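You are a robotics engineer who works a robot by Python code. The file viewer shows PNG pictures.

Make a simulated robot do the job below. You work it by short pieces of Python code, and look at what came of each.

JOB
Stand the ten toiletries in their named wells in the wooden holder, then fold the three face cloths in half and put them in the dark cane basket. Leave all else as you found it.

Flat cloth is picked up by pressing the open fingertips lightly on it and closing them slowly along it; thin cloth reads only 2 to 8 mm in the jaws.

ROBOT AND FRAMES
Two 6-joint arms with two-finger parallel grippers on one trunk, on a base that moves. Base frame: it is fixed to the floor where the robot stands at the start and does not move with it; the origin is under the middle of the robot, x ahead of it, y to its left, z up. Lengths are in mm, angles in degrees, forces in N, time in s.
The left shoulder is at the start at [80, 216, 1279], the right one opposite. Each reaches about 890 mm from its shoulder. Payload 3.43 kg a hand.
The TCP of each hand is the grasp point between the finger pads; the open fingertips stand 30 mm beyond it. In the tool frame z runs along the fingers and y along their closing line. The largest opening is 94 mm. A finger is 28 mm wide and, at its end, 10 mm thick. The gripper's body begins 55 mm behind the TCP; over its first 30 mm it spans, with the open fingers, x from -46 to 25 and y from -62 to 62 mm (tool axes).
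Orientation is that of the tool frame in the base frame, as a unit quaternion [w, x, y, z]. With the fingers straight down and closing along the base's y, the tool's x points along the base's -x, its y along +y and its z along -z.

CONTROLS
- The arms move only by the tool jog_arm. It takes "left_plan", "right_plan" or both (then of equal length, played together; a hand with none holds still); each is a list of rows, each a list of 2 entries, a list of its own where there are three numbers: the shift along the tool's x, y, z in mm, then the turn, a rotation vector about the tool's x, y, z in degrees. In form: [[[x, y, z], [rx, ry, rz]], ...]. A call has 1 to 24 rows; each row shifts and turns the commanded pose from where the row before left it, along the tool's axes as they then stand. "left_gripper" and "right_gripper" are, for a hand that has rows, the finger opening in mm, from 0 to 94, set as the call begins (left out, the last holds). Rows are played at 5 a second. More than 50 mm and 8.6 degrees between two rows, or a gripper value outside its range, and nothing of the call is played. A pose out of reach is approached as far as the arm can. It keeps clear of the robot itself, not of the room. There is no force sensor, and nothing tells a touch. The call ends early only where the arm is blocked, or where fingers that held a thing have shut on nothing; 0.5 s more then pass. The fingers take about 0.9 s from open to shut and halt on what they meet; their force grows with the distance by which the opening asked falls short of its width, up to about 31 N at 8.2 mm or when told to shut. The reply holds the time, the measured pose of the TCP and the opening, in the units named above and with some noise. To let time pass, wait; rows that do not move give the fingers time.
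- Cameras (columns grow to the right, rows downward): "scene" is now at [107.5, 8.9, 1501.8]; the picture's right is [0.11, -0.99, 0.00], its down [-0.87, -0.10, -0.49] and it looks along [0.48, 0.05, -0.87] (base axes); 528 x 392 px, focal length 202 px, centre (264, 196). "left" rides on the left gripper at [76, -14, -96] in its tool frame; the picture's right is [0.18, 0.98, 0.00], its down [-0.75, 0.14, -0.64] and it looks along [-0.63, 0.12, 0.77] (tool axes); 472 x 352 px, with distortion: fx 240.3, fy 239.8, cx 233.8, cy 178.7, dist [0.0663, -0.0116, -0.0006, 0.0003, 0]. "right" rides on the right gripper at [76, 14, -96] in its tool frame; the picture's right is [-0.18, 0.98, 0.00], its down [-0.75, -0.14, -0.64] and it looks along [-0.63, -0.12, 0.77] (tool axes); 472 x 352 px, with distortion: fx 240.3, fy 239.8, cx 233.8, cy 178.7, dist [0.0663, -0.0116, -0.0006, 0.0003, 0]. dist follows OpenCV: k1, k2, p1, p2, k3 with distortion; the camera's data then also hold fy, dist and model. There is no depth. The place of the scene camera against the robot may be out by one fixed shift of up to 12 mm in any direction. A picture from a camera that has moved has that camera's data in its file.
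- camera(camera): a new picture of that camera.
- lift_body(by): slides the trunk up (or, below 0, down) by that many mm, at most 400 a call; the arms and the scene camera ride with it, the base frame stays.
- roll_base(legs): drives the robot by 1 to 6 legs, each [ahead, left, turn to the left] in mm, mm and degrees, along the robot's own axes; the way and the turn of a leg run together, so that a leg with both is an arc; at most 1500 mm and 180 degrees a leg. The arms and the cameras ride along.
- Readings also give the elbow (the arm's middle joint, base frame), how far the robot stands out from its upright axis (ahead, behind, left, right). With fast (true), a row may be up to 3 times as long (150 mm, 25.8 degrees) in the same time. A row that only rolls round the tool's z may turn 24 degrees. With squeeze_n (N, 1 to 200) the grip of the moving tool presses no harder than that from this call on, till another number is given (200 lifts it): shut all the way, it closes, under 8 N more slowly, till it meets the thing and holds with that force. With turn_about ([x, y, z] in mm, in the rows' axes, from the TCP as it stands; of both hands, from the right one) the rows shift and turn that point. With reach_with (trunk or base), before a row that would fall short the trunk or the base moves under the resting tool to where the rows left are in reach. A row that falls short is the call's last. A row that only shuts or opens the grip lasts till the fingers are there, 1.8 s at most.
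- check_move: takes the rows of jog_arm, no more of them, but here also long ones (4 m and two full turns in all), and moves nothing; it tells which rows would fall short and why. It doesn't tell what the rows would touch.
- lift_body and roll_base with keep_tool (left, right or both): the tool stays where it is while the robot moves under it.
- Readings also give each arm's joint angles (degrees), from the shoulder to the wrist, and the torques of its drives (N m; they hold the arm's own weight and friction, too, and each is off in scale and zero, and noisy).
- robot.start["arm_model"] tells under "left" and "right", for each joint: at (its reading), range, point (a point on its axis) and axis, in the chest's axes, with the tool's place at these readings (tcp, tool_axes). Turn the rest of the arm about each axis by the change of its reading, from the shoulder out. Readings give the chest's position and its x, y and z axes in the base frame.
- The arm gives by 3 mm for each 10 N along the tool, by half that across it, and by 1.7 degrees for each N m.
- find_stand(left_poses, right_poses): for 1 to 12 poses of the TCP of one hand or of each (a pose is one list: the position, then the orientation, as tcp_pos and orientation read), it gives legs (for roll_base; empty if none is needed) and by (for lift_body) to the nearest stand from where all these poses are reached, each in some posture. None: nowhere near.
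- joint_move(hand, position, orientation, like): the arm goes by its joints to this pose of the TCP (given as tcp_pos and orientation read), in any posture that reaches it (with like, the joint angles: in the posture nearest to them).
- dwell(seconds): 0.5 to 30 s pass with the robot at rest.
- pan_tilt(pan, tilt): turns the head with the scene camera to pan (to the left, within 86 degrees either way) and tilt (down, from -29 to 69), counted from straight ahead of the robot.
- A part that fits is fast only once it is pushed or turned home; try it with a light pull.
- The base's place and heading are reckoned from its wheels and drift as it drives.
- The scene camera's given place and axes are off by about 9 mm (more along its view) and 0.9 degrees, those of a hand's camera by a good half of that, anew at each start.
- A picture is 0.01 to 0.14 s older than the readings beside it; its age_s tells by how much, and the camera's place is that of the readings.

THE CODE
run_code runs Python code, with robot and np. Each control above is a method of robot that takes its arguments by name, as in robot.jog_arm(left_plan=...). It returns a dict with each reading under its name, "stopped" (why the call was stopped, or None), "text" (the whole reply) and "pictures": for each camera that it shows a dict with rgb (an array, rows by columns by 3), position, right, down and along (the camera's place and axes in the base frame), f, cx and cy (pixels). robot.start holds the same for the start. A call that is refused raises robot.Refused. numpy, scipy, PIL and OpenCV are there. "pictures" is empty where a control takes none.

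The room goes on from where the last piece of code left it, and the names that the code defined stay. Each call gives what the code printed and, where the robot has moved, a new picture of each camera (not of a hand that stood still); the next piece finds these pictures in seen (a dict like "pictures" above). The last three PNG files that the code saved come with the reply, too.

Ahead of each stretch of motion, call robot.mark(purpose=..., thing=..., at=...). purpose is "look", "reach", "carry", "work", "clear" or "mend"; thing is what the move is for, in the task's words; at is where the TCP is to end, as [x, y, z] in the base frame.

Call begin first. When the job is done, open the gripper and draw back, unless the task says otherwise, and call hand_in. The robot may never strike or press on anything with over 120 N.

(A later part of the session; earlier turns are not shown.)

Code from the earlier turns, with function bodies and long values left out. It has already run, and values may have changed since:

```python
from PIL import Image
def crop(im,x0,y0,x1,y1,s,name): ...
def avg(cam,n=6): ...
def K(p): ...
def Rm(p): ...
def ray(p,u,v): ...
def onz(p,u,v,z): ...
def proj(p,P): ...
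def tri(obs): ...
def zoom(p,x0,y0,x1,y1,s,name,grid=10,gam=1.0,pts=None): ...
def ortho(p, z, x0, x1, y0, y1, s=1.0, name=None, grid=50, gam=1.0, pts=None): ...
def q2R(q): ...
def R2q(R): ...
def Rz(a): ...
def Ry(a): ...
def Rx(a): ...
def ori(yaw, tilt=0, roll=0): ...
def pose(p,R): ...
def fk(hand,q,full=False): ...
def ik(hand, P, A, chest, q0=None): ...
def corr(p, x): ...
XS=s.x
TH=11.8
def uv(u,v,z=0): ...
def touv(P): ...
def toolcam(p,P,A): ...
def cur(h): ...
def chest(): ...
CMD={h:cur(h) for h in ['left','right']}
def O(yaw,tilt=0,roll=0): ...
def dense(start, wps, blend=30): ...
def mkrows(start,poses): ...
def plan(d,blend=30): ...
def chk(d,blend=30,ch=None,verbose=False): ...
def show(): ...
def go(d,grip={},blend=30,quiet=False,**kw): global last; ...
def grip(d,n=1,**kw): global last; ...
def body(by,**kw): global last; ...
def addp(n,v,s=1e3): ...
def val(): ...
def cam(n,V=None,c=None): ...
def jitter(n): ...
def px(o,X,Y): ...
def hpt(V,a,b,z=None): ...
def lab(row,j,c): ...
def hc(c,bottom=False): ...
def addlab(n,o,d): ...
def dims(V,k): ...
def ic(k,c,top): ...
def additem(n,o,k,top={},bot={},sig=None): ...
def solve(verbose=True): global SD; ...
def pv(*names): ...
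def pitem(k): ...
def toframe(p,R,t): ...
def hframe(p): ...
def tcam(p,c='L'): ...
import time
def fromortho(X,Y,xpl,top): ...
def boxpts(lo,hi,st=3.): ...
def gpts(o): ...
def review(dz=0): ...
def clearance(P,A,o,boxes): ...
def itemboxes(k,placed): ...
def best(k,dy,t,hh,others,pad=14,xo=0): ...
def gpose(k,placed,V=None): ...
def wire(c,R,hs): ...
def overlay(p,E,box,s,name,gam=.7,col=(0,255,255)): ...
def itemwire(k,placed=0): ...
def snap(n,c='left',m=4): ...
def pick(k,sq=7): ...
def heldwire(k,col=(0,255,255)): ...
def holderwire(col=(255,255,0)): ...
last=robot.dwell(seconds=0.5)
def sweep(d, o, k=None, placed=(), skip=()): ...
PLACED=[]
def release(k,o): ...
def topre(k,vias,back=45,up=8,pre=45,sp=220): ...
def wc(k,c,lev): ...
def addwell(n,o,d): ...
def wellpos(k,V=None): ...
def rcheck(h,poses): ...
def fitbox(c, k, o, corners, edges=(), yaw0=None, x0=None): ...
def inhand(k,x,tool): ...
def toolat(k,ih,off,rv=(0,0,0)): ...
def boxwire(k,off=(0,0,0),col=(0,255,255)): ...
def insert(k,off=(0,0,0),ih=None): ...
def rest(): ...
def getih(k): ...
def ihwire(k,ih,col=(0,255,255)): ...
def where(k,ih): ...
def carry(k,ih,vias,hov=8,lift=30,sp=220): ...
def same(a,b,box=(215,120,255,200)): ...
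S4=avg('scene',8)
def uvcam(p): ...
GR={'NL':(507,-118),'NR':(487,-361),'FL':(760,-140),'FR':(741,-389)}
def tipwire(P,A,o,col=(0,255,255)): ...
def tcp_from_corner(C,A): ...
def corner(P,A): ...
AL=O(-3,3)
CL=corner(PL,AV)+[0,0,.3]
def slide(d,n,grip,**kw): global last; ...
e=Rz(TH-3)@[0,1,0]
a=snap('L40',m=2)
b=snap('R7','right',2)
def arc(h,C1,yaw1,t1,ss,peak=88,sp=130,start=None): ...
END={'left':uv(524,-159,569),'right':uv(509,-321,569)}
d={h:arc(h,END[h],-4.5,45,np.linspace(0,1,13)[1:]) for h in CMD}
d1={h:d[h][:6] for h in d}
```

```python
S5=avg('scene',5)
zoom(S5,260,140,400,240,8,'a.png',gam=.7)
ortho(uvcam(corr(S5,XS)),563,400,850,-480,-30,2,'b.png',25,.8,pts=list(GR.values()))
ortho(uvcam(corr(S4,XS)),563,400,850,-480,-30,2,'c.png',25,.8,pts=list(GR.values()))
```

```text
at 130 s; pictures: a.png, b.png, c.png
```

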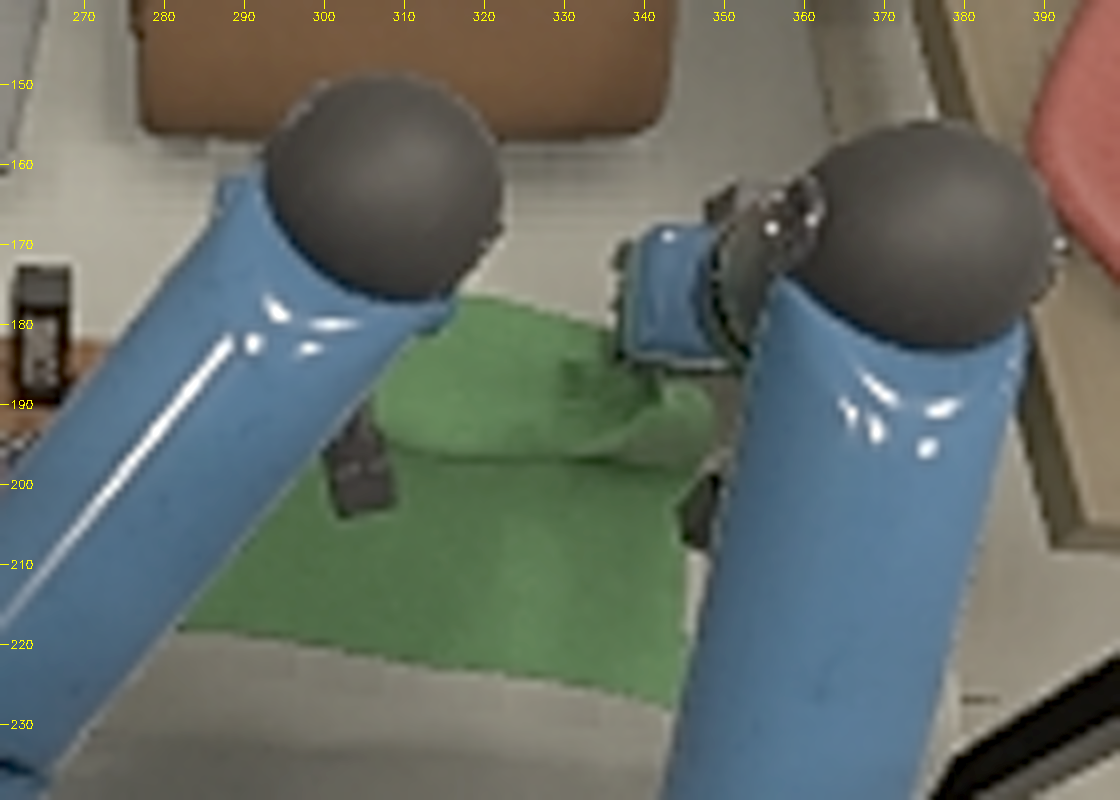

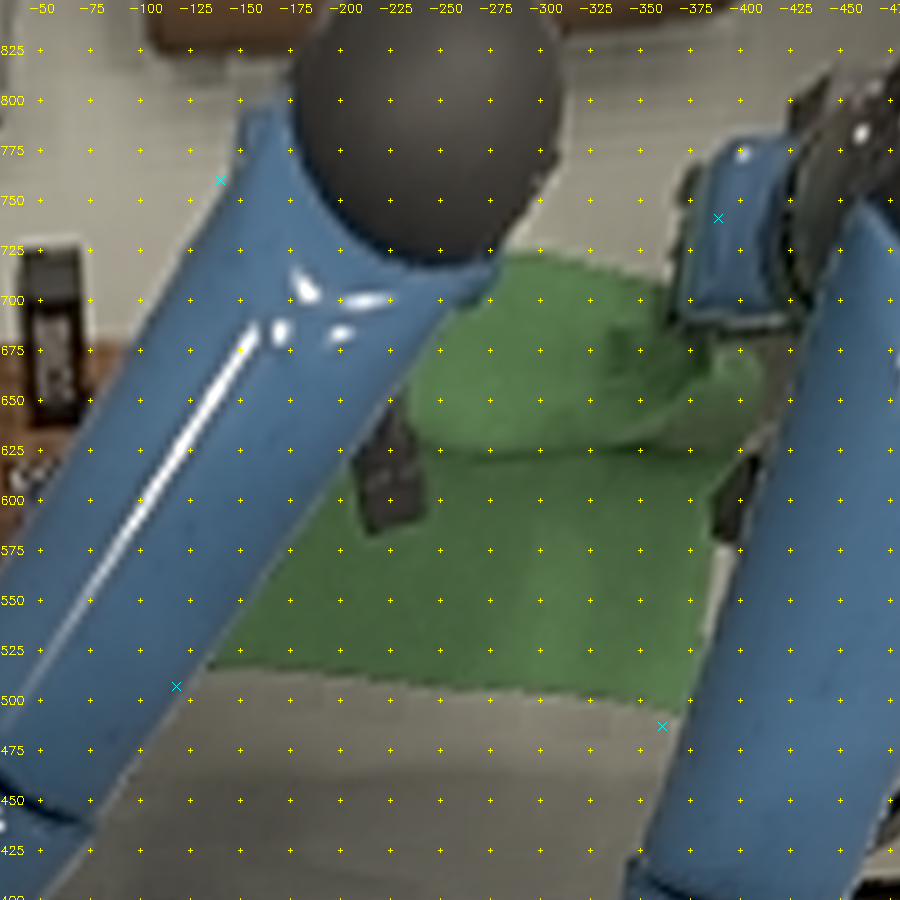

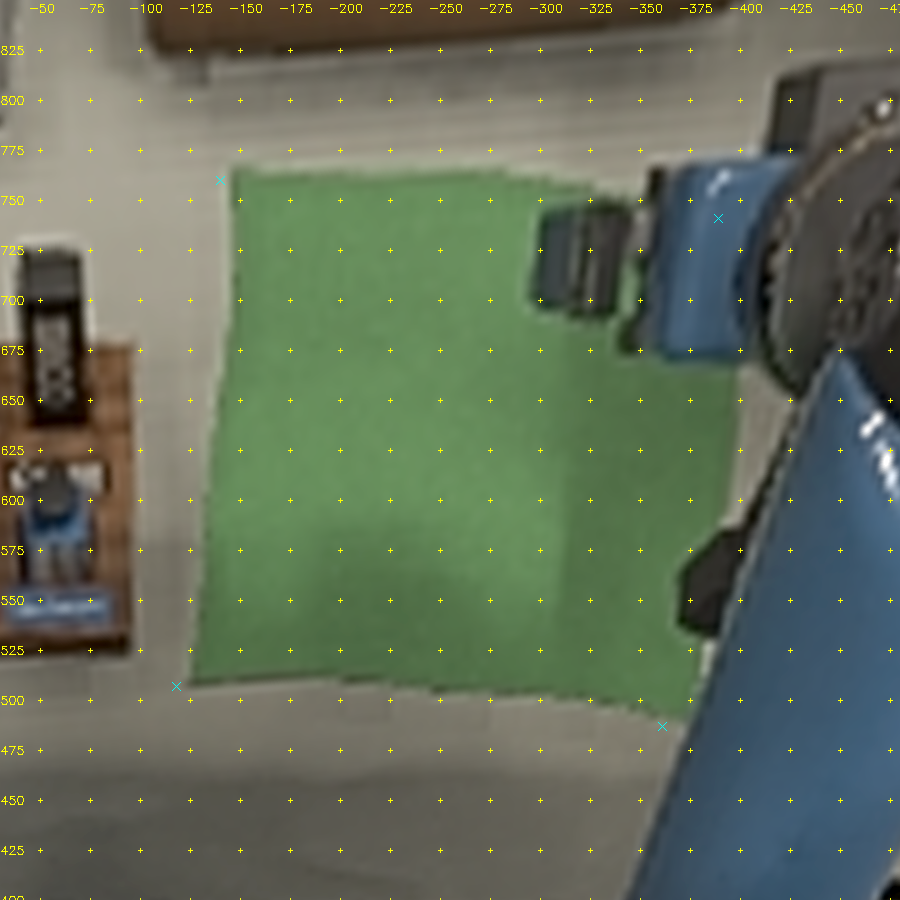

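```python
def second(t1,ends,hs,n=8):
    out={}
    for h in CMD:
        P,A=CMD[h]; C0=corner(P,A); t0=np.degrees(np.arccos(-A[2,2])); w=[]
        for i in range(1,n+1):
            s=i/n; a=s*np.pi/2
            C=ends[h]+(C0-ends[h])*np.array([1,1,0])*(1-np.sin(a))**.9+[0,0,(C0[2]-ends[h][2])*max(np.cos(a),0)**.9+hs*np.sin(np.pi*s)]
            Ai=O(-4.5,t0+(t1-t0)*min(1,s*1.15)); w.append((tcp_from_corner(C,Ai),Ai,130,10))
        out[h]=w
    return out
END={'left':uv(527,-159,572),'right':uv(512,-321,572)}
for t1 in [60,70,80]:
    d=second(t1,END,6); chk(d)
    print(robot.check_move(**{h+'_plan':mkrows(CMD[h],[(w[0],w[1]) for w in d[h]]) for h in d})['text'])
print([touv(corner(w[0],w[1])) for w in d['left']])
```

```text
left 7 rows maxerr 0.0 min [-63.1  -6.6   0.  104.  -53.6 -98.1  32.9] max [-42.1  18.3   0.  113.8 -18.6 -69.3  67. ] end [-63.1  -6.6   0.  104.6 -53.6 -69.3  67. ]
right 7 rows maxerr 0.0 min [   4.4  -36.2    0.   125.2    0.9 -100.1   -5. ] max [  5.1   1.8   0.  136.6   4.3 -29.1  -1.4] end [  5.1 -36.2   0.  125.2   4.3 -29.1  -5. ]
left hand would fall short: row 7, 8 (row 7: the arm would meet the robot's body; short by 21.0 mm and 5.0 degrees; no clear posture reaches the last pose from here; it does with the base -100.0 mm ahead and 0.0 to the left; it does with the tool turned by [-7.0, -1.0, -13.0] degrees about the base axes; with reach_with the robot looks for a place from which the rows are in reach)
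left 7 rows maxerr 0.0 min [-66.3  -7.8   0.   99.3 -67.2 -97.3  33.1] max [-42.4  17.8   0.  113.4 -19.3 -65.9  78.8] end [-66.3  -7.8   0.   99.3 -67.2 -65.9  78.8]
right 7 rows maxerr 0.0 min [  4.4 -38.4   0.  119.4   0.9 -98.8 -14.2] max [  5.6   1.1   0.  136.5  13.5 -11.6  -1.5] end [  5.6 -38.2   0.  119.4  13.5 -11.6 -14.2]
left hand would fall short: row 6, 7, 8 (row 6: the arm would meet the robot's body; short by 18.0 mm and 5.0 degrees; no clear posture reaches the last pose from here; it does with the base -100.0 mm ahead and 0.0 to the left; it does with the tool turned by [-5.0, -1.0, -14.0] degrees about the base axes; with reach_with the robot looks for a place from which the rows are in reach)
left 9 rows maxerr 0.0 min [-68.5  -8.    0.   92.2 -81.5 -97.4  33. ] max [-42.   18.4   0.  113.2 -18.9 -65.3  91.6] end [-68.5  -7.7   0.   92.2 -81.5 -65.3  91.6]
right 9 rows maxerr 0.0 min [  4.4 -38.6   0.  112.  -40.1 -99.3 -17.1] max [  5.9   1.9   0.  136.1  16.6   6.9  39.4] end [  5.9 -38.1   0.  112.  -27.5   6.9  26.7]
left hand would fall short: row 5, 6, 7, 8 (row 5: the arm would meet the robot's body; short by 8.0 mm and 3.0 degrees; no clear posture reaches the last pose from here; it does with the base -100.0 mm ahead and 0.0 to the left; it does with the tool turned by [-3.0, 0.0, -15.0] degrees about the base axes; with reach_with the robot looks for a place from which the rows are in reach)
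right hand would fall short: row 7 (row 7: the arm can't take that pose from this posture; short by 9.0 mm and 3.0 degrees; another posture of the arm reaches the last pose; with reach_with the robot looks for a place from which the rows are in reach)
[array([ 611.9, -168.4,  653.9]), array([ 593.8, -166.4,  651.7]), array([ 576.7, -164.5,  646.1]), array([ 561.2, -162.8,  637.3]), array([ 547.8, -161.3,  625.3]), array([ 537.2, -160.1,  610.4]), array([ 529.9, -159.3,  592.9]), array([ 527., -159.,  572.])]
at 130 s; pictures: scene
```

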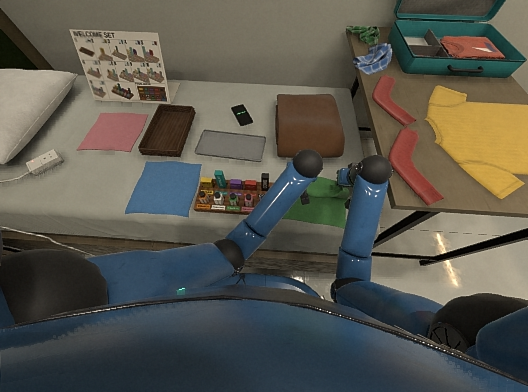

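```python
def second(t1,ends,hs,yaws,n=8):
    out={}
    for h in CMD:
        P,A=CMD[h]; C0=corner(P,A); t0=np.degrees(np.arccos(-A[2,2])); y0=np.degrees(np.arctan2(-A[0,1],A[1,1]))-TH; w=[]
        for i in range(1,n+1):
            s=i/n; a=s*np.pi/2
            C=ends[h]+(C0-ends[h])*np.array([1,1,0])*(1-np.sin(a))**.9+[0,0,(C0[2]-ends[h][2])*max(np.cos(a),0)**.9+hs*np.sin(np.pi*s)]
            m=min(1,s*1.15); Ai=O(y0+(yaws[h]-y0)*m,t0+(t1-t0)*m); w.append((tcp_from_corner(C,Ai),Ai,100,10))
        out[h]=w
    return out
for t1,y in [(60,-20),(68,-22)]:
    d=second(t1,END,6,{'left':y,'right':-4.5}); chk(d)
    print(robot.check_move(**{h+'_plan':mkrows(CMD[h],[(w[0],w[1]) for w in d[h]]) for h in d})['text'])
sweep(d,5,None,PLACED)
```

```text
left 9 rows maxerr 0.0 min [-56.4 -12.9   0.  103.2 -42.5 -98.4  31.6] max [-41.4  19.    0.  117.4 -17.5 -52.5  50.6] end [-56.4 -12.9   0.  110.4 -42.5 -52.5  50.6]
right 9 rows maxerr 0.0 min [   4.5  -36.2    0.   125.2    1.2 -101.1   -5. ] max [  5.1   2.9   0.  136.7   4.3 -29.1  -2. ] end [  5.1 -36.2   0.  125.2   4.3 -29.1  -5. ]
every row is in reach
left 9 rows maxerr 0.0 min [-57.3 -15.5   0.  103.6 -54.4 -97.8  31.6] max [-41.5  18.7   0.  117.5 -17.9 -43.4  61.3] end [-57.3 -15.5   0.  107.4 -54.4 -43.4  61.3]
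right 9 rows maxerr 0.0 min [   4.5  -38.1    0.   120.7    1.2 -100.3  -10.6] max [  5.5   2.4   0.  136.6   9.9 -15.   -2. ] end [  5.5 -37.9   0.  120.7   9.9 -15.  -10.6]
every row is in reach
hand {'mouth': 72.2, 'comb': 79.8, 'lotion': 105.5} load {}
at 130 s; pictures: scene
```

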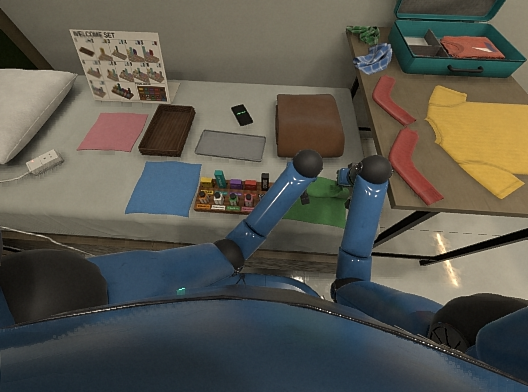

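```python
END={'left':uv(536,-160,577),'right':uv(521,-322,577)}
d=second(68,END,8,{'left':-21,'right':-4.5})
robot.mark(purpose='work',thing='green face cloth',at=[float(v) for v in d['left'][-1][0]])
go(d)
S6=avg('scene',5)
zoom(S6,250,150,390,260,8,'a.png',gam=.7)
```

```text
left uv [ 515.1 -153.2  600.8] err [ 0.4 -1.2 -0.4] ang 0.1 w 3.9 q [-56.6, -14.1, 0.0, 107.2, -53.7, -44.4, 60.1]
right uv [ 498.1 -320.1  601.4] err [-0.4  0.   0.2] ang 0.2 w 3.9 q [5.6, -36.7, 0.0, 121.3, 9.4, -16.9, -10.0]
chest [ 123.1  -47.2 1058.1   10. ] stopped None
at 132 s; pictures: scene, right, left, a.png
```

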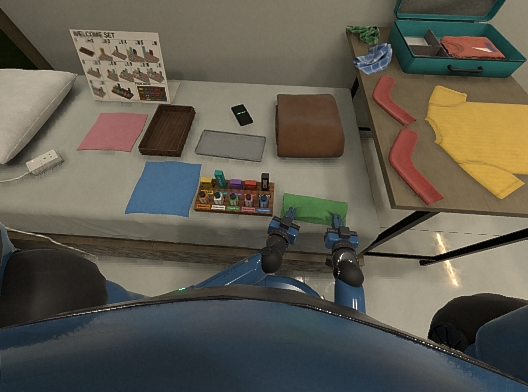

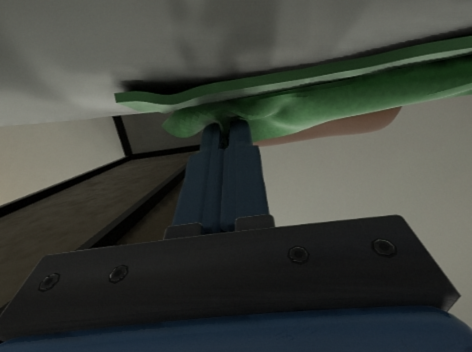

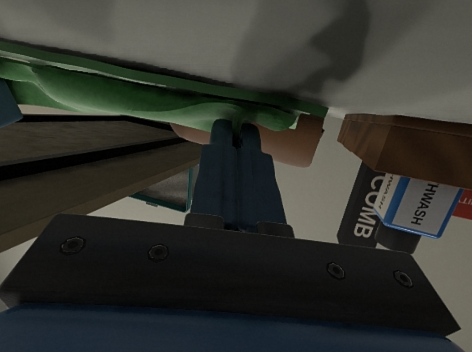

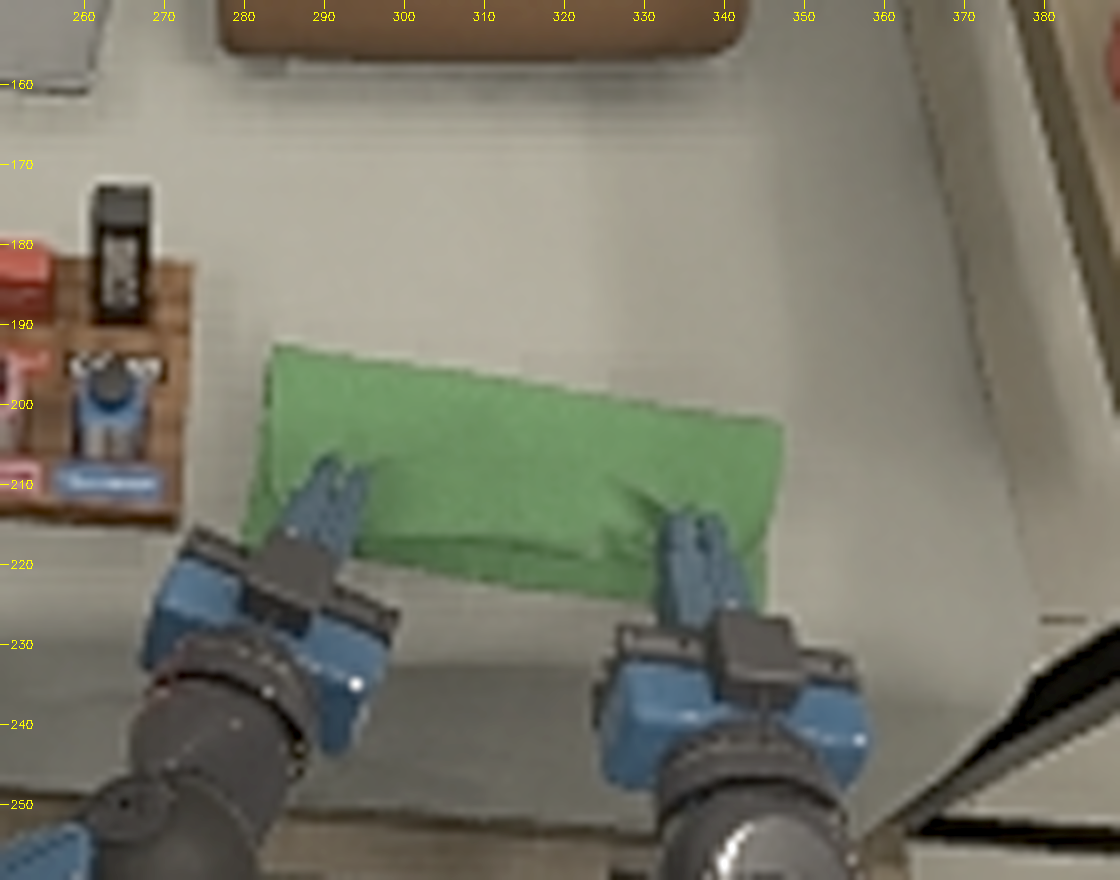

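```python
a=snap('L41',m=4);b=snap('R8','right',4)
def zoom180(p,x0,y0,x1,y1,s,name,gam=.6):
    zoom(p,x0,y0,x1,y1,s,name,0,gam); Image.open(name).rotate(180).save(name)
zoom180(a,0,20,360,200,3.5,'a.png',.5);zoom180(b,90,20,472,200,3.3,'b.png',.5)
ortho(uvcam(corr(S6,XS)),566,420,720,-430,-60,3,'c.png',25,.8,pts=list(GR.values()))
```

```text
at 132 s; pictures: a.png, b.png, c.png
```

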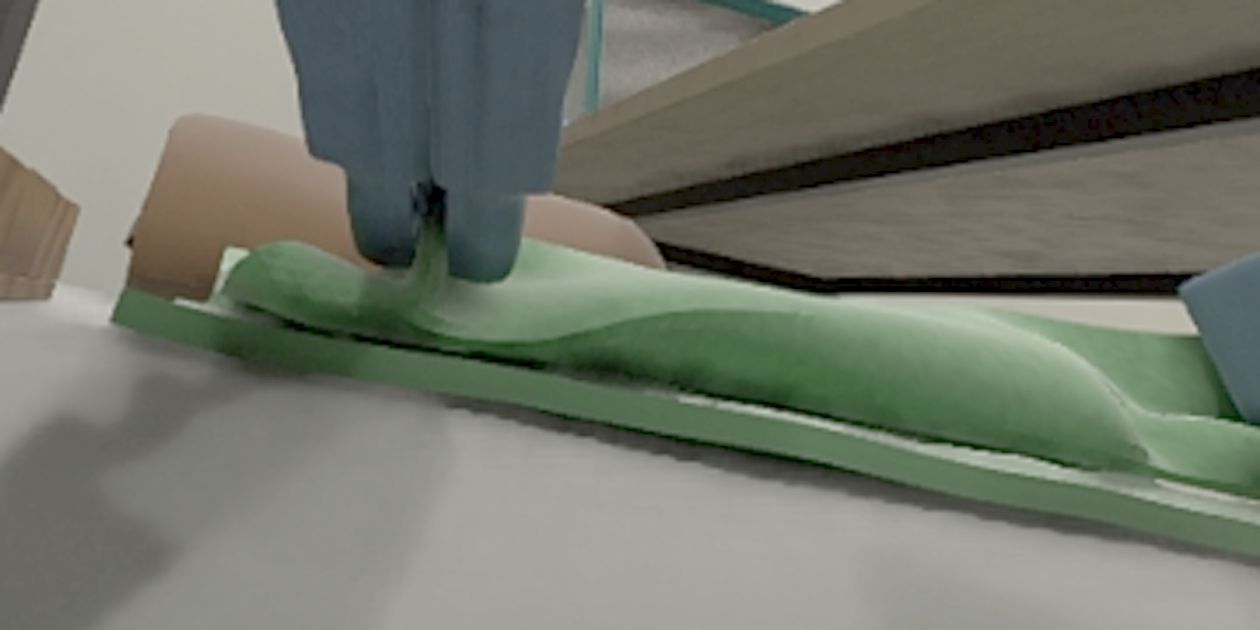

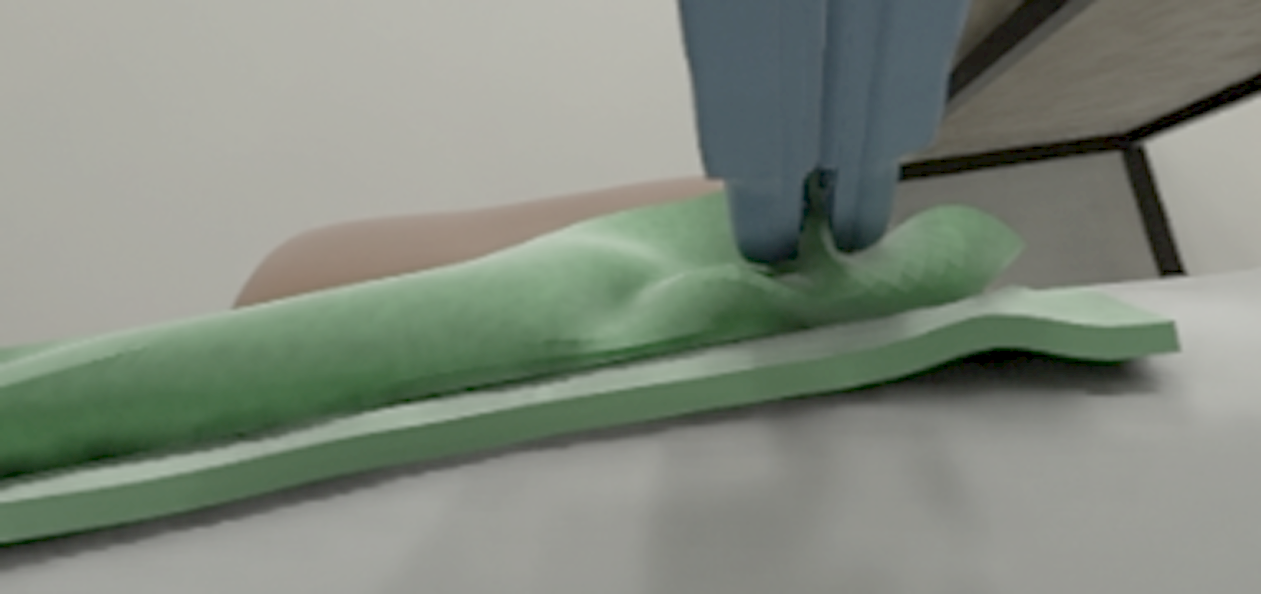

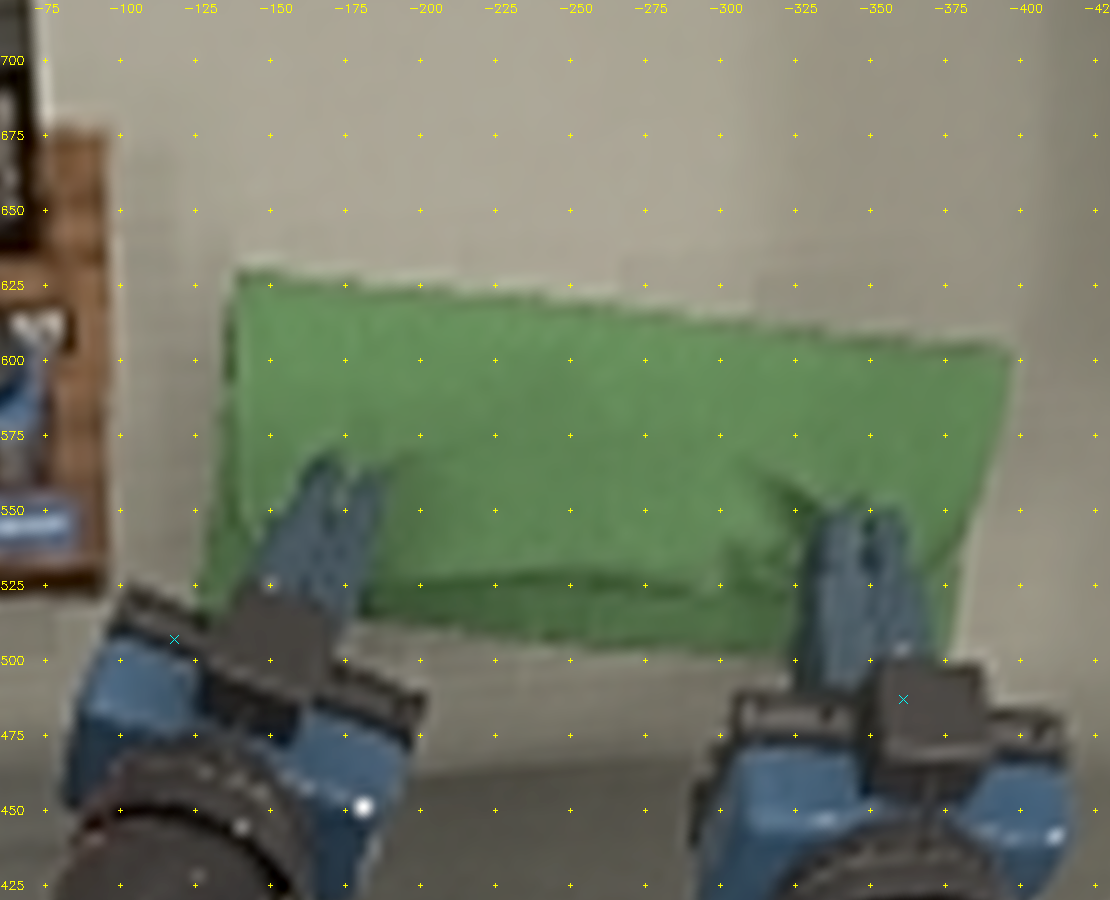

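```python
d={}
for h,C,y in [('left',uv(536,-160,626),-21),('right',uv(519,-322,626),-4.5)]:
    Ai=O(y,74); d[h]=[(tcp_from_corner(C,Ai),Ai,80)]
chk(d); r=robot.check_move(**{h+'_plan':mkrows(CMD[h],[(w[0],w[1]) for w in d[h]]) for h in d})['text']; print(r)
if 'every row' in r:
    robot.mark(purpose='work',thing='green face cloth',at=[float(v) for v in d['left'][-1][0]])
    go(d)
    a=snap('L42',m=3);b=snap('R9','right',3);S7=avg('scene',4)
    zoom180(a,0,0,400,200,3,'a.png',.5);zoom180(b,72,0,472,200,3,'b.png',.5);zoom(S7,250,150,390,260,8,'c.png',gam=.7)
```

```text
left 3 rows maxerr 0.0 min [-57.6 -15.6   0.  109.3 -58.1 -44.7  60.4] max [-56.8 -14.8   0.  113.1 -55.1 -44.4  61.1] end [-57.6 -15.6   0.  113.1 -58.1 -44.7  61.1]
right 3 rows maxerr 0.0 min [  5.6 -39.3   0.  123.1   9.9 -15.8 -13. ] max [  5.8 -37.6   0.  126.9  12.5 -13.9 -10.6] end [  5.8 -39.3   0.  126.9  12.5 -13.9 -13. ]
every row is in reach
left uv [ 513.  -151.4  647. ] err [ 0.4 -0.3 -0.7] ang 0.3 w 3.9 q [-57.7, -15.4, 0.0, 112.9, -58.5, -44.9, 61.4]
right uv [ 494.  -320.1  648.5] err [-0.1 -0.1  0.8] ang 0.1 w 3.9 q [6.0, -39.4, 0.0, 127.1, 13.6, -14.1, -13.9]
chest [ 122.9  -47.2 1058.    10. ] stopped None
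at 133 s; pictures: scene, right, left, a.png, b.png, c.png
```

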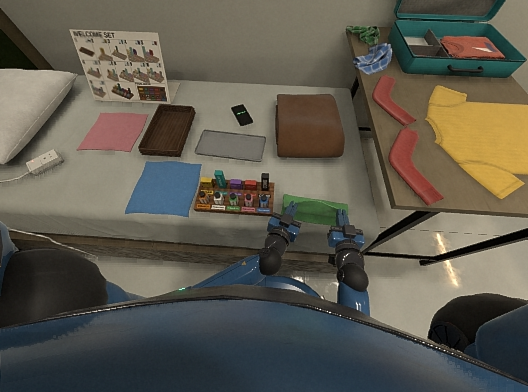

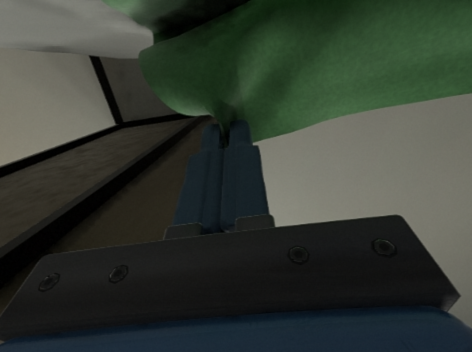

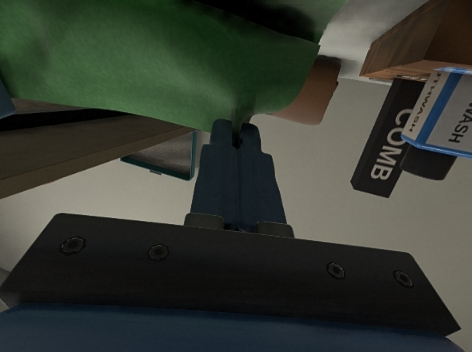

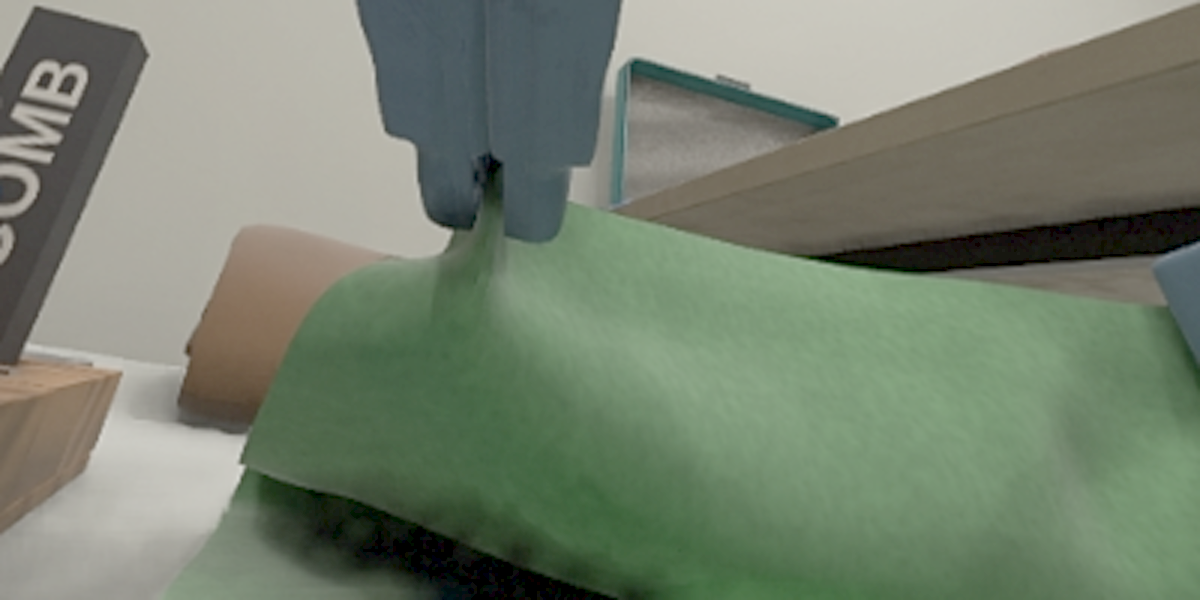

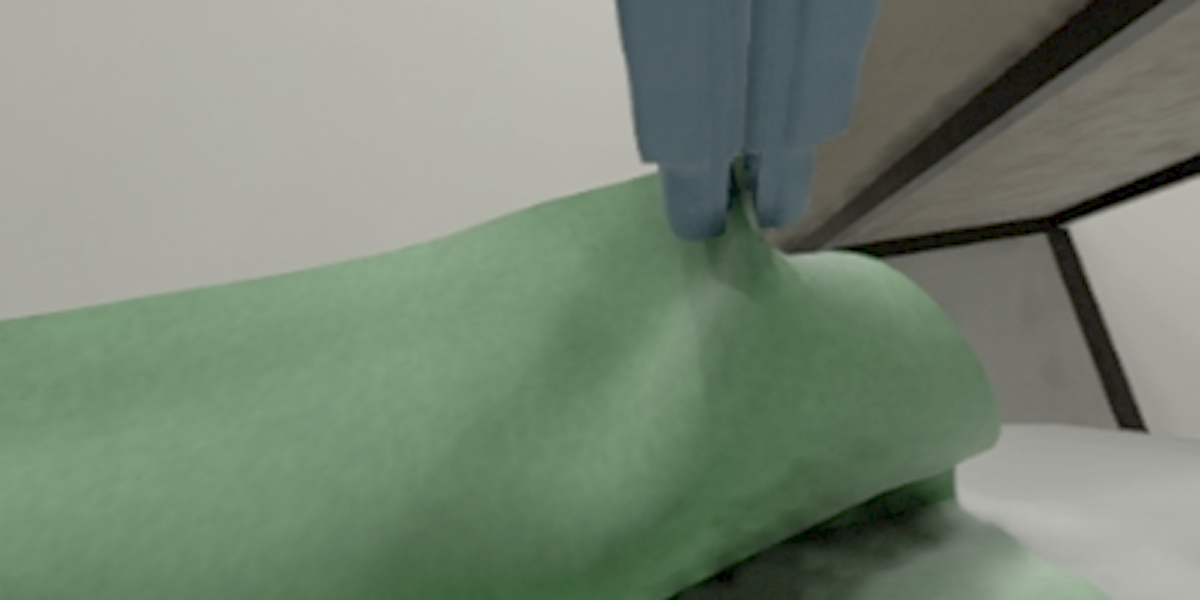

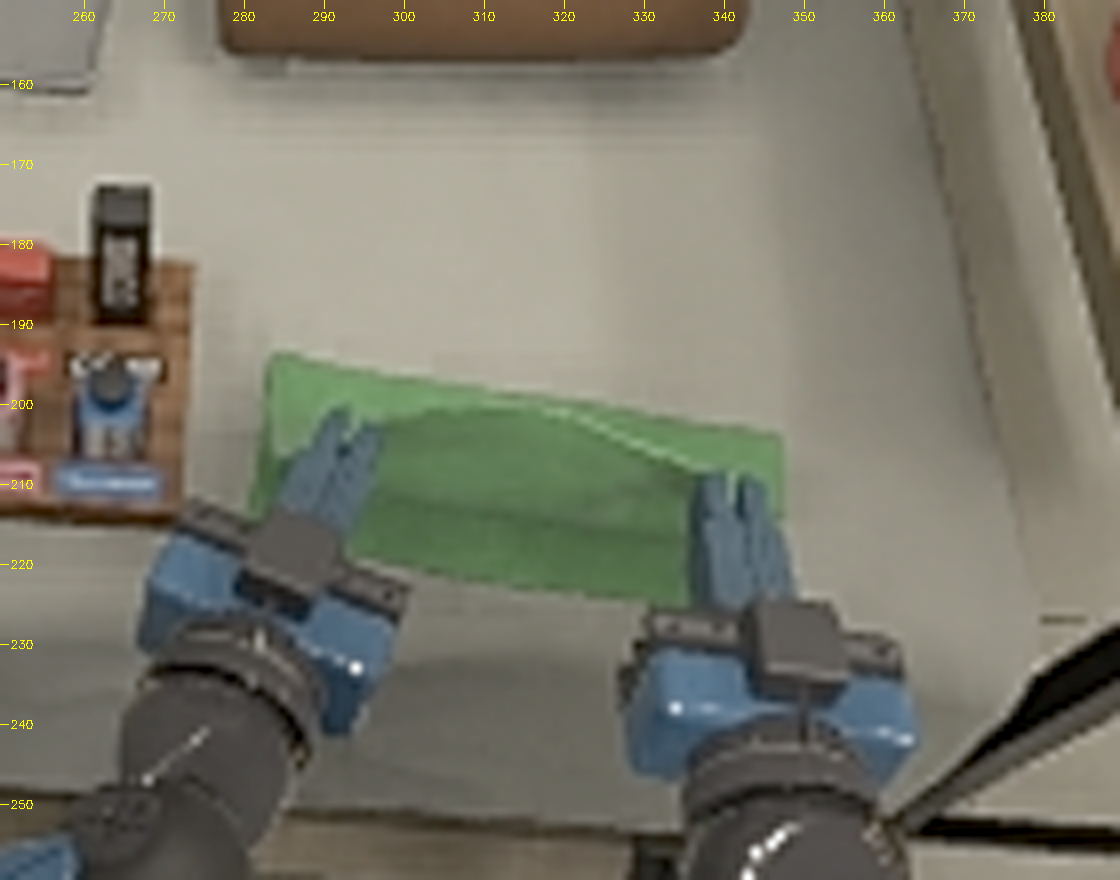

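```python
def cpath(pts,sp=110):
    # pts: (du from near edge, z, tilt, spread)
    d={'left':[],'right':[]}
    for du,z,t,s in pts:
        for h,n,v,y in [('left',513,-160+s,-17),('right',497,-322-s,-4.5)]:
            Ai=O(y,t); d[h].append((tcp_from_corner(uv(n+du,v-(du-23)*.085,z),Ai),Ai,sp,18))
    return d
d=cpath([(70,664,74,2),(112,672,74,3),(84,660,78,3),(60,640,80,4)])
chk(d); r=robot.check_move(**{h+'_plan':mkrows(CMD[h],[(w[0],w[1]) for w in d[h]]) for h in d})['text']; print(r)
if 'every row' in r:
    robot.mark(purpose='mend',thing='green face cloth',at=[float(v) for v in d['left'][-1][0]])
    go(d)
    a=snap('L43',m=3);b=snap('R10','right',3);S8=avg('scene',4)
    zoom180(a,0,0,400,200,3,'a.png',.5);zoom180(b,72,0,472,200,3,'b.png',.5);ortho(uvcam(corr(S8,XS)),566,420,720,-430,-60,3,'c.png',25,.8,pts=list(GR.values()))
```

```text
left 8 rows maxerr 0.0 min [-56.3 -14.3   0.  108.2 -67.5 -47.7  47. ] max [-47.6  -5.6   0.  114.1 -47.2 -42.1  68.8] end [-54.4 -11.8   0.  108.2 -67.5 -42.3  68.8]
right 8 rows maxerr 0.0 min [  5.5 -37.7   0.  122.9   5.8 -27.8 -24. ] max [  6.8 -25.3   0.  129.8  23.6 -10.   -5.9] end [  6.8 -33.7   0.  122.9  23.6 -10.  -24. ]
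every row is in reach
left uv [ 547.2 -151.8  658.5] err [ 0.3 -0.6 -0.5] ang 0.2 w 3.9 q [-54.6, -11.7, 0.0, 108.1, -67.8, -42.8, 69.1]
right uv [ 529.6 -327.6  658.2] err [-0.2 -0.7 -0.8] ang 0.2 w 3.9 q [7.3, -33.8, 0.0, 122.8, 27.7, -10.1, -28.0]
chest [ 123.3  -47.2 1058.1   10. ] stopped None
at 136 s; pictures: scene, right, left, a.png, b.png, c.png
```

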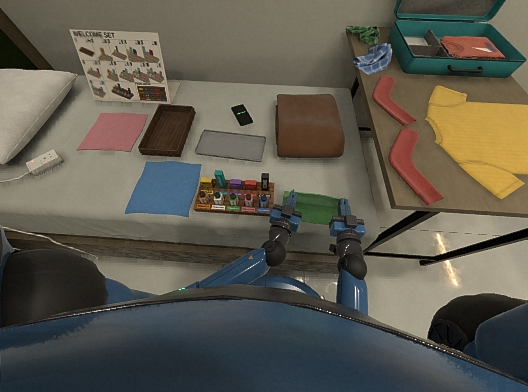

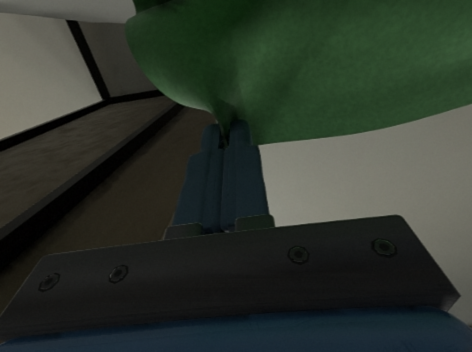

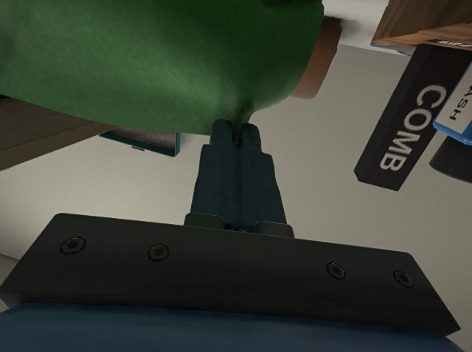

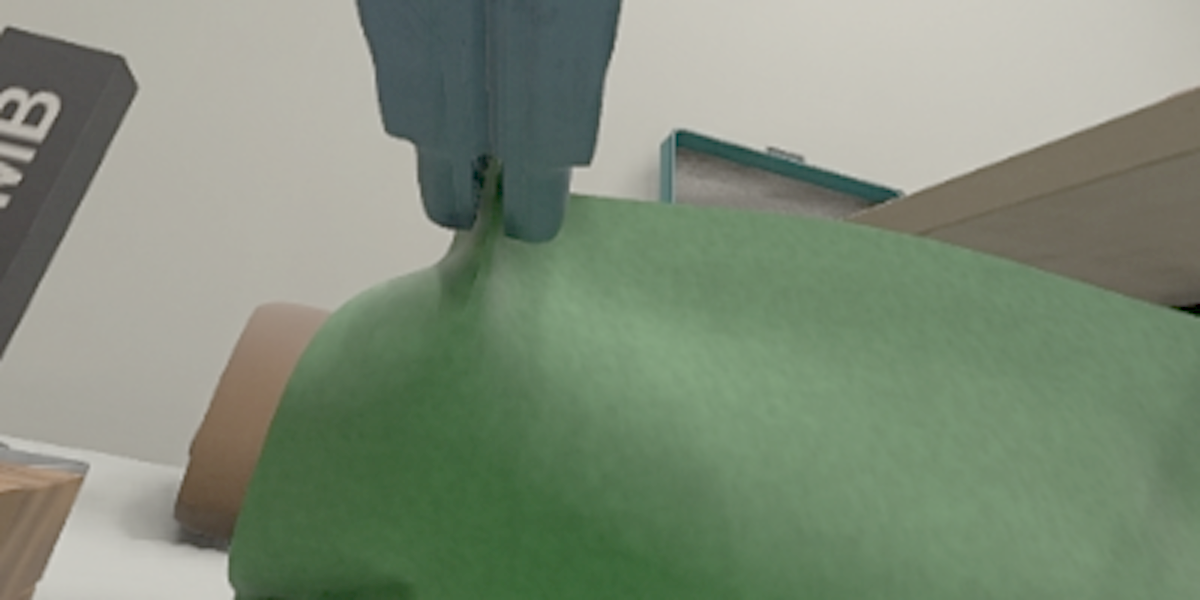

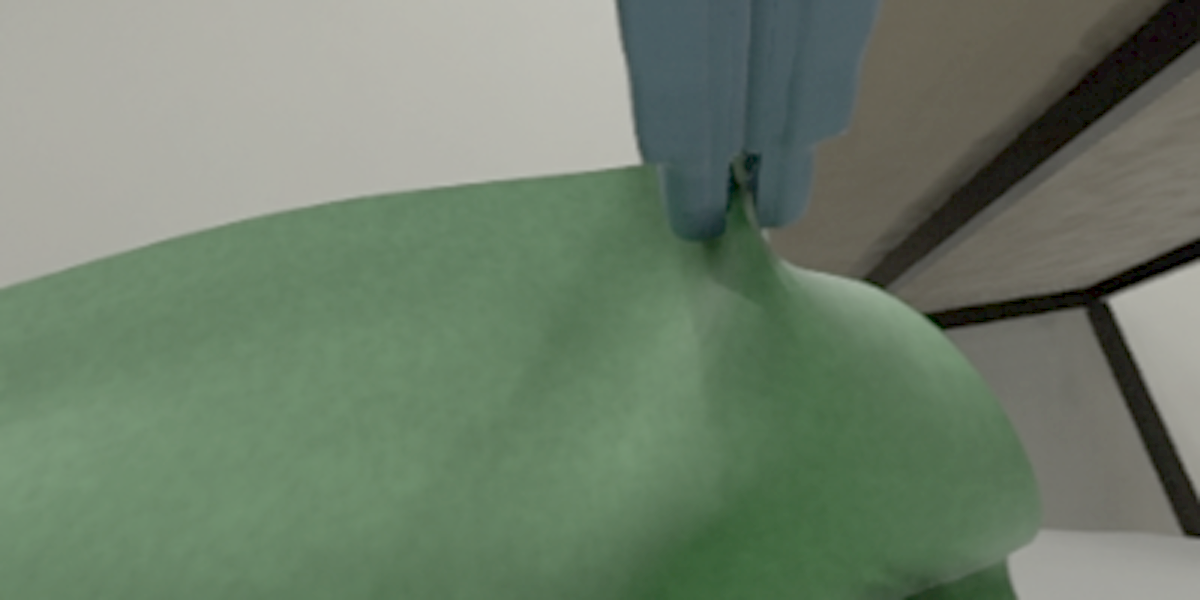

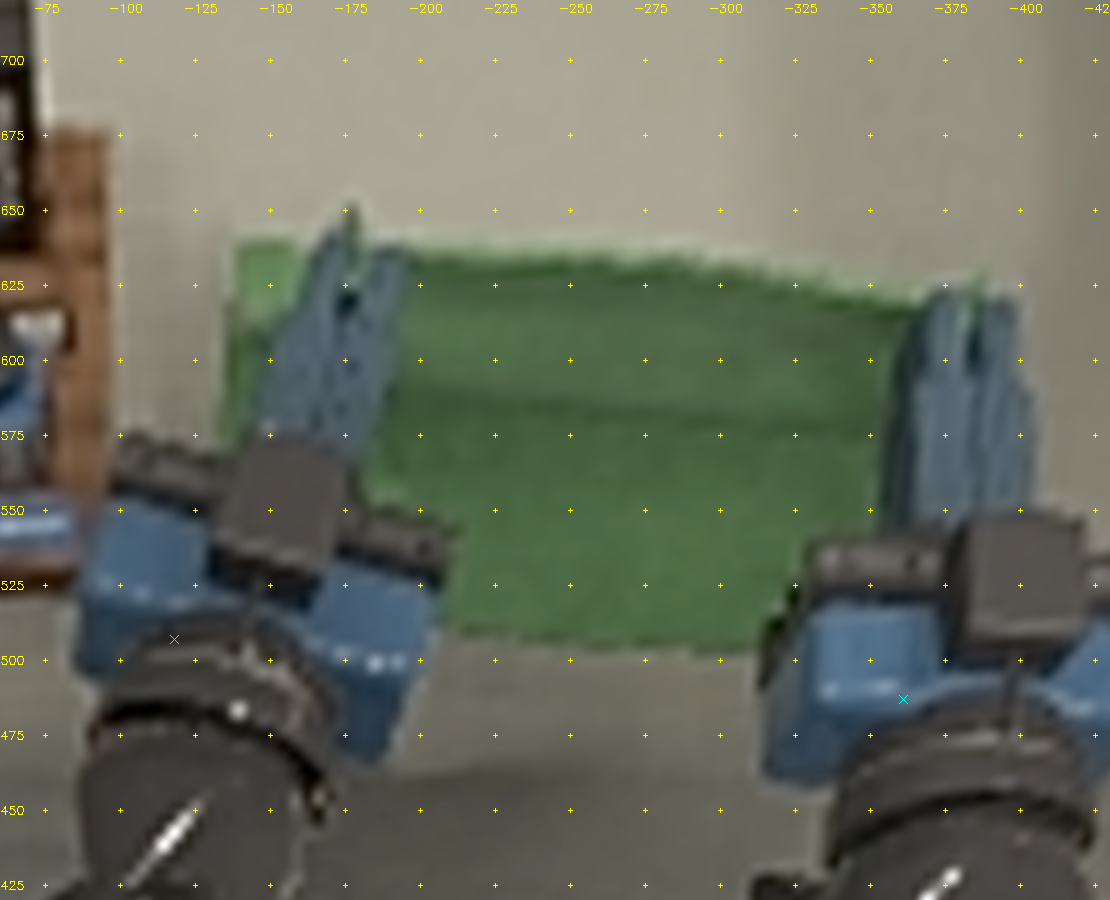

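```python
def sim2d(path,Leg=14,n=36,L=252.,clamp=28,T_rel=.6,mu=.6,X0=None,hold=.3):
    # path: list of (t, Cu, Cz, tilt) ; strip from u=0 (near edge) ; returns shapes before and after release
    h=L/n; g=9810.; B=g*Leg**3; dt=min(.25*h*h/np.sqrt(B)/2,4e-4)
    X=np.c_[np.arange(n+1)*h,np.zeros(n+1)] if X0 is None else X0.copy(); Vv=np.zeros_like(X); k=int(round(clamp/h)); path=np.array(path,float)
    Tend=path[-1,0]+hold; out=[]; t=0; idx=np.arange(n+1)
    while t<Tend+T_rel:
        t+=dt; held=t<Tend
        if not held and not out: out.append(X.copy())
        D=X[2:]-2*X[1:-1]+X[:-2]; F=np.zeros_like(X); c=B/h**4
        F[2:]-=c*D;F[1:-1]+=2*c*D;F[:-2]-=c*D; F[:,1]-=g
        Dv=Vv[2:]-2*Vv[1:-1]+Vv[:-2]; Vv[2:]-=.004*Dv;Vv[1:-1]+=.008*Dv;Vv[:-2]-=.004*Dv
        Vv=(Vv+F*dt)*(1-3*dt); Y=X+Vv*dt; w=np.ones(n+1)
        if held:
            cu,cz,ti=[np.interp(t,path[:,0],path[:,j]) for j in(1,2,3)]; dr=np.array([np.cos(np.radians(ti)),np.sin(np.radians(ti))])
            Y[n-k:]=np.array([cu,cz])+np.arange(k+1)[:,None]*h*dr; w[n-k:]=0
        for it in range(6):
            for s in(0,1):
                i=idx[s:n:2]; dd=Y[i+1]-Y[i]; l=np.linalg.norm(dd,axis=1); ws=w[i]+w[i+1]+1e-9; cr=((l-h)/l/ws)[:,None]*dd
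                Y[i]+=w[i][:,None]*cr; Y[i+1]-=w[i+1][:,None]*cr
        back=np.where(np.diff(Y[:,0])<0)[0]; fl=np.zeros(n+1)
        if len(back): fl[back[0]+2:]=np.where(Y[back[0]+2:,0]>Y[0,0],3,0)
        pen=(fl-Y[:,1])*w; m=pen>0; Y[m,1]=fl[m]; du=Y[m,0]-X[m,0]; Y[m,0]-=np.sign(du)*np.minimum(abs(du),mu*np.minimum(pen[m],1))
        Vv=(Y-X)/dt; X=Y
    return out[0],X
import PIL.ImageDraw as ID
def plot(shapes,name):
    im=Image.new('RGB',(1200,170*((len(shapes)+2)//3)),'white'); dr=ID.Draw(im)
    for j,(lab,a,b) in enumerate(shapes):
        ox=70+400*(j%3); oy=160+170*(j//3); dr.text((ox+150,oy-150),lab,fill='black')
        for X,c in((a,'red'),(b,'blue')): dr.line([(ox+x*1.4,oy-z*1.4) for x,z in X],fill=c,width=2)
    im.save(name)
base=[(0,224,0,0),(.5,190,60,20),(1.0,112,108,74),(1.3,60,76,80)]
sh=[];t0=time.time()
for Leg in(12,17):
    for end in [(45,25,80),(40,45,85),(35,50,110)]:
        a_,b_=sim2d(base+[(1.7,)+end],Leg); sh.append((f'L{Leg} {end} edge {b_[-1,0]-b_[0,0]:.0f} h {b_[:,1].max():.0f}',a_,b_))
plot(sh,'a.png'); print(time.time()-t0)
def cpath(pts,sp=110,yl=-17,yr=-4.5):
    d={'left':[],'right':[]}
    for du,z,t,s in pts:
        for h,n,v,y in [('left',513,-160+s,yl),('right',497,-322-s,yr)]:
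            Ai=O(y,t); d[h].append((tcp_from_corner(uv(n+du,v-(du-23)*.085,z),Ai),Ai,sp,18))
    return d
for yl,yr in [(-20,-4.5),(-25,12),(-30,-18)]:
    d=cpath([(52,632,90,4),(44,624,100,4),(35,614,110,4)],yl=yl,yr=yr); chk(d); print(robot.check_move(**{h+'_plan':mkrows(CMD[h],[(w[0],w[1]) for w in d[h]]) for h in d})['text'])
```

```text
11.802123785018921
left 5 rows maxerr 0.0 min [ -56.2  -13.9    0.    78.4 -135.2  -55.3   77.9] max [-54.6  -9.3   0.  105.8 -76.7 -36.8 135.6] end [ -56.2   -9.3    0.    78.4 -135.2  -55.3  135.6]
right 5 rows maxerr 0.0 min [  7.  -34.3   0.   92.  -19.8  -4.4 -73.6] max [  7.4 -28.8   0.  119.6  73.2  47.   19.4] end [  7.4 -28.8   0.   92.   -6.   47.    5.7]
right hand would fall short: row 1, 2, 3 (row 1: the arm can't take that pose from this posture; short by 11.0 mm and 6.0 degrees; another posture of the arm reaches the last pose; with reach_with the robot looks for a place from which the rows are in reach)
left 6 rows maxerr 0.0 min [ -53.6  -15.4    0.    79.9 -143.1  -50.1   74.2] max [-51.2 -11.    0.  107.  -73.  -29.6 143.4] end [ -52.6  -11.     0.    79.9 -143.1  -50.1  143.4]
right 6 rows maxerr 0.0 min [  12.7  -33.7    0.    90.1   69.1  -63.2 -133.4] max [ 32.3 -25.    0.  120.9 131.2 -14.5 -70.1] end [  31.8  -25.     0.    90.1  131.2  -63.2 -133.4]
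right hand would fall short: row 1, 2, 3 (row 1: the arm can't take that pose from this posture; short by 18.0 mm and 19.0 degrees; the last pose is in reach with the trunk moved by 100.0 mm; with reach_with the robot looks for a place from which the rows are in reach)
left 6 rows maxerr 0.0 min [ -52.9  -16.7    0.    80.9 -153.1  -45.7   72.6] max [-46.6 -12.2   0.  107.5 -71.3 -19.6 153.3] end [ -48.4  -12.2    0.    80.9 -153.1  -45.7  153.3]
right 6 rows maxerr 0.0 min [ -15.9  -34.1    0.    91.2 -143.2  -55.2   43.7] max [  1.6 -27.1   0.  121.  -43.5  -6.2 145. ] end [ -15.3  -27.1    0.    91.2 -143.2  -55.2  145. ]
right hand would fall short: row 1, 2, 3 (row 1: the arm can't take that pose from this posture; short by 17.0 mm and 15.0 degrees; another posture of the arm reaches the last pose; with reach_with the robot looks for a place from which the rows are in reach)
at 136 s; pictures: scene, a.png
```

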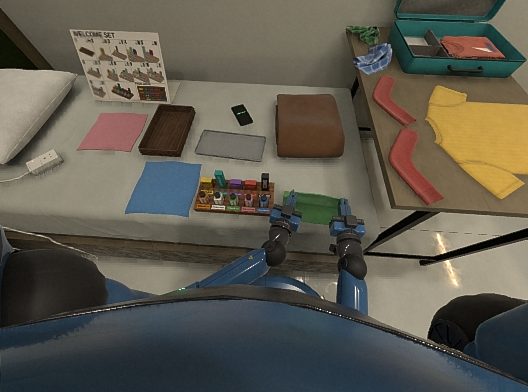

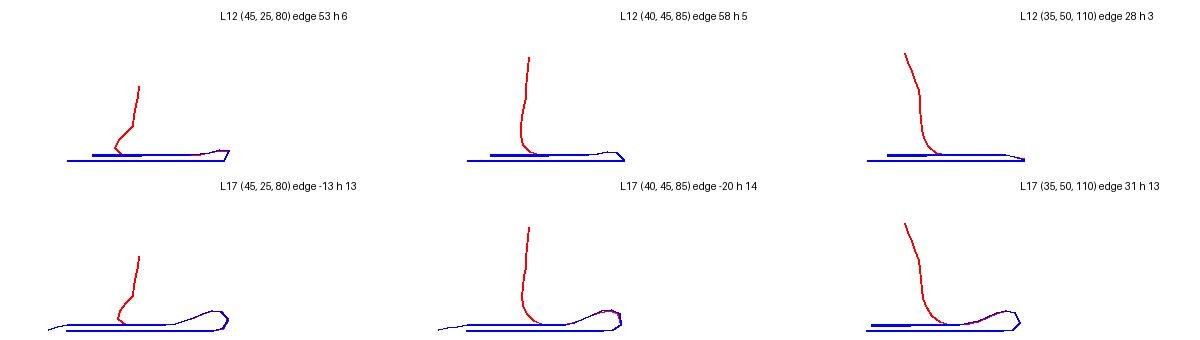

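```python
d=cpath([(55,615,78,4),(51,590,76,4)],sp=70)
r=robot.check_move(**{h+'_plan':mkrows(CMD[h],[(w[0],w[1]) for w in d[h]]) for h in d})['text']; print(r)
if 'every row' in r:
    robot.mark(purpose='work',thing='green face cloth',at=[float(v) for v in d['left'][-1][0]])
    go(d)
    S9=avg('scene',3); ortho(uvcam(corr(S9,XS)),566,420,720,-430,-60,2.5,'a.png',25,.8,pts=list(GR.values()))
    b=snap('R11','right',3); zoom180(b,72,0,472,200,3,'b.png',.5)
```

```text
every row is in reach
left uv [ 539.5 -151.7  609.9] err [ 0.2 -0.8 -0.9] ang 0.5 w 3.9 q [-55.6, -11.6, 0.0, 101.8, -68.8, -42.8, 73.9]
right uv [ 522.5 -326.3  610.7] err [ 0.1  0.  -0.1] ang 0.3 w 3.9 q [7.3, -33.5, 0.0, 116.6, 33.1, -8.7, -33.8]
chest [ 123.1  -47.2 1058.1   10. ] stopped None
at 137 s; pictures: scene, right, left, a.png, b.png
```

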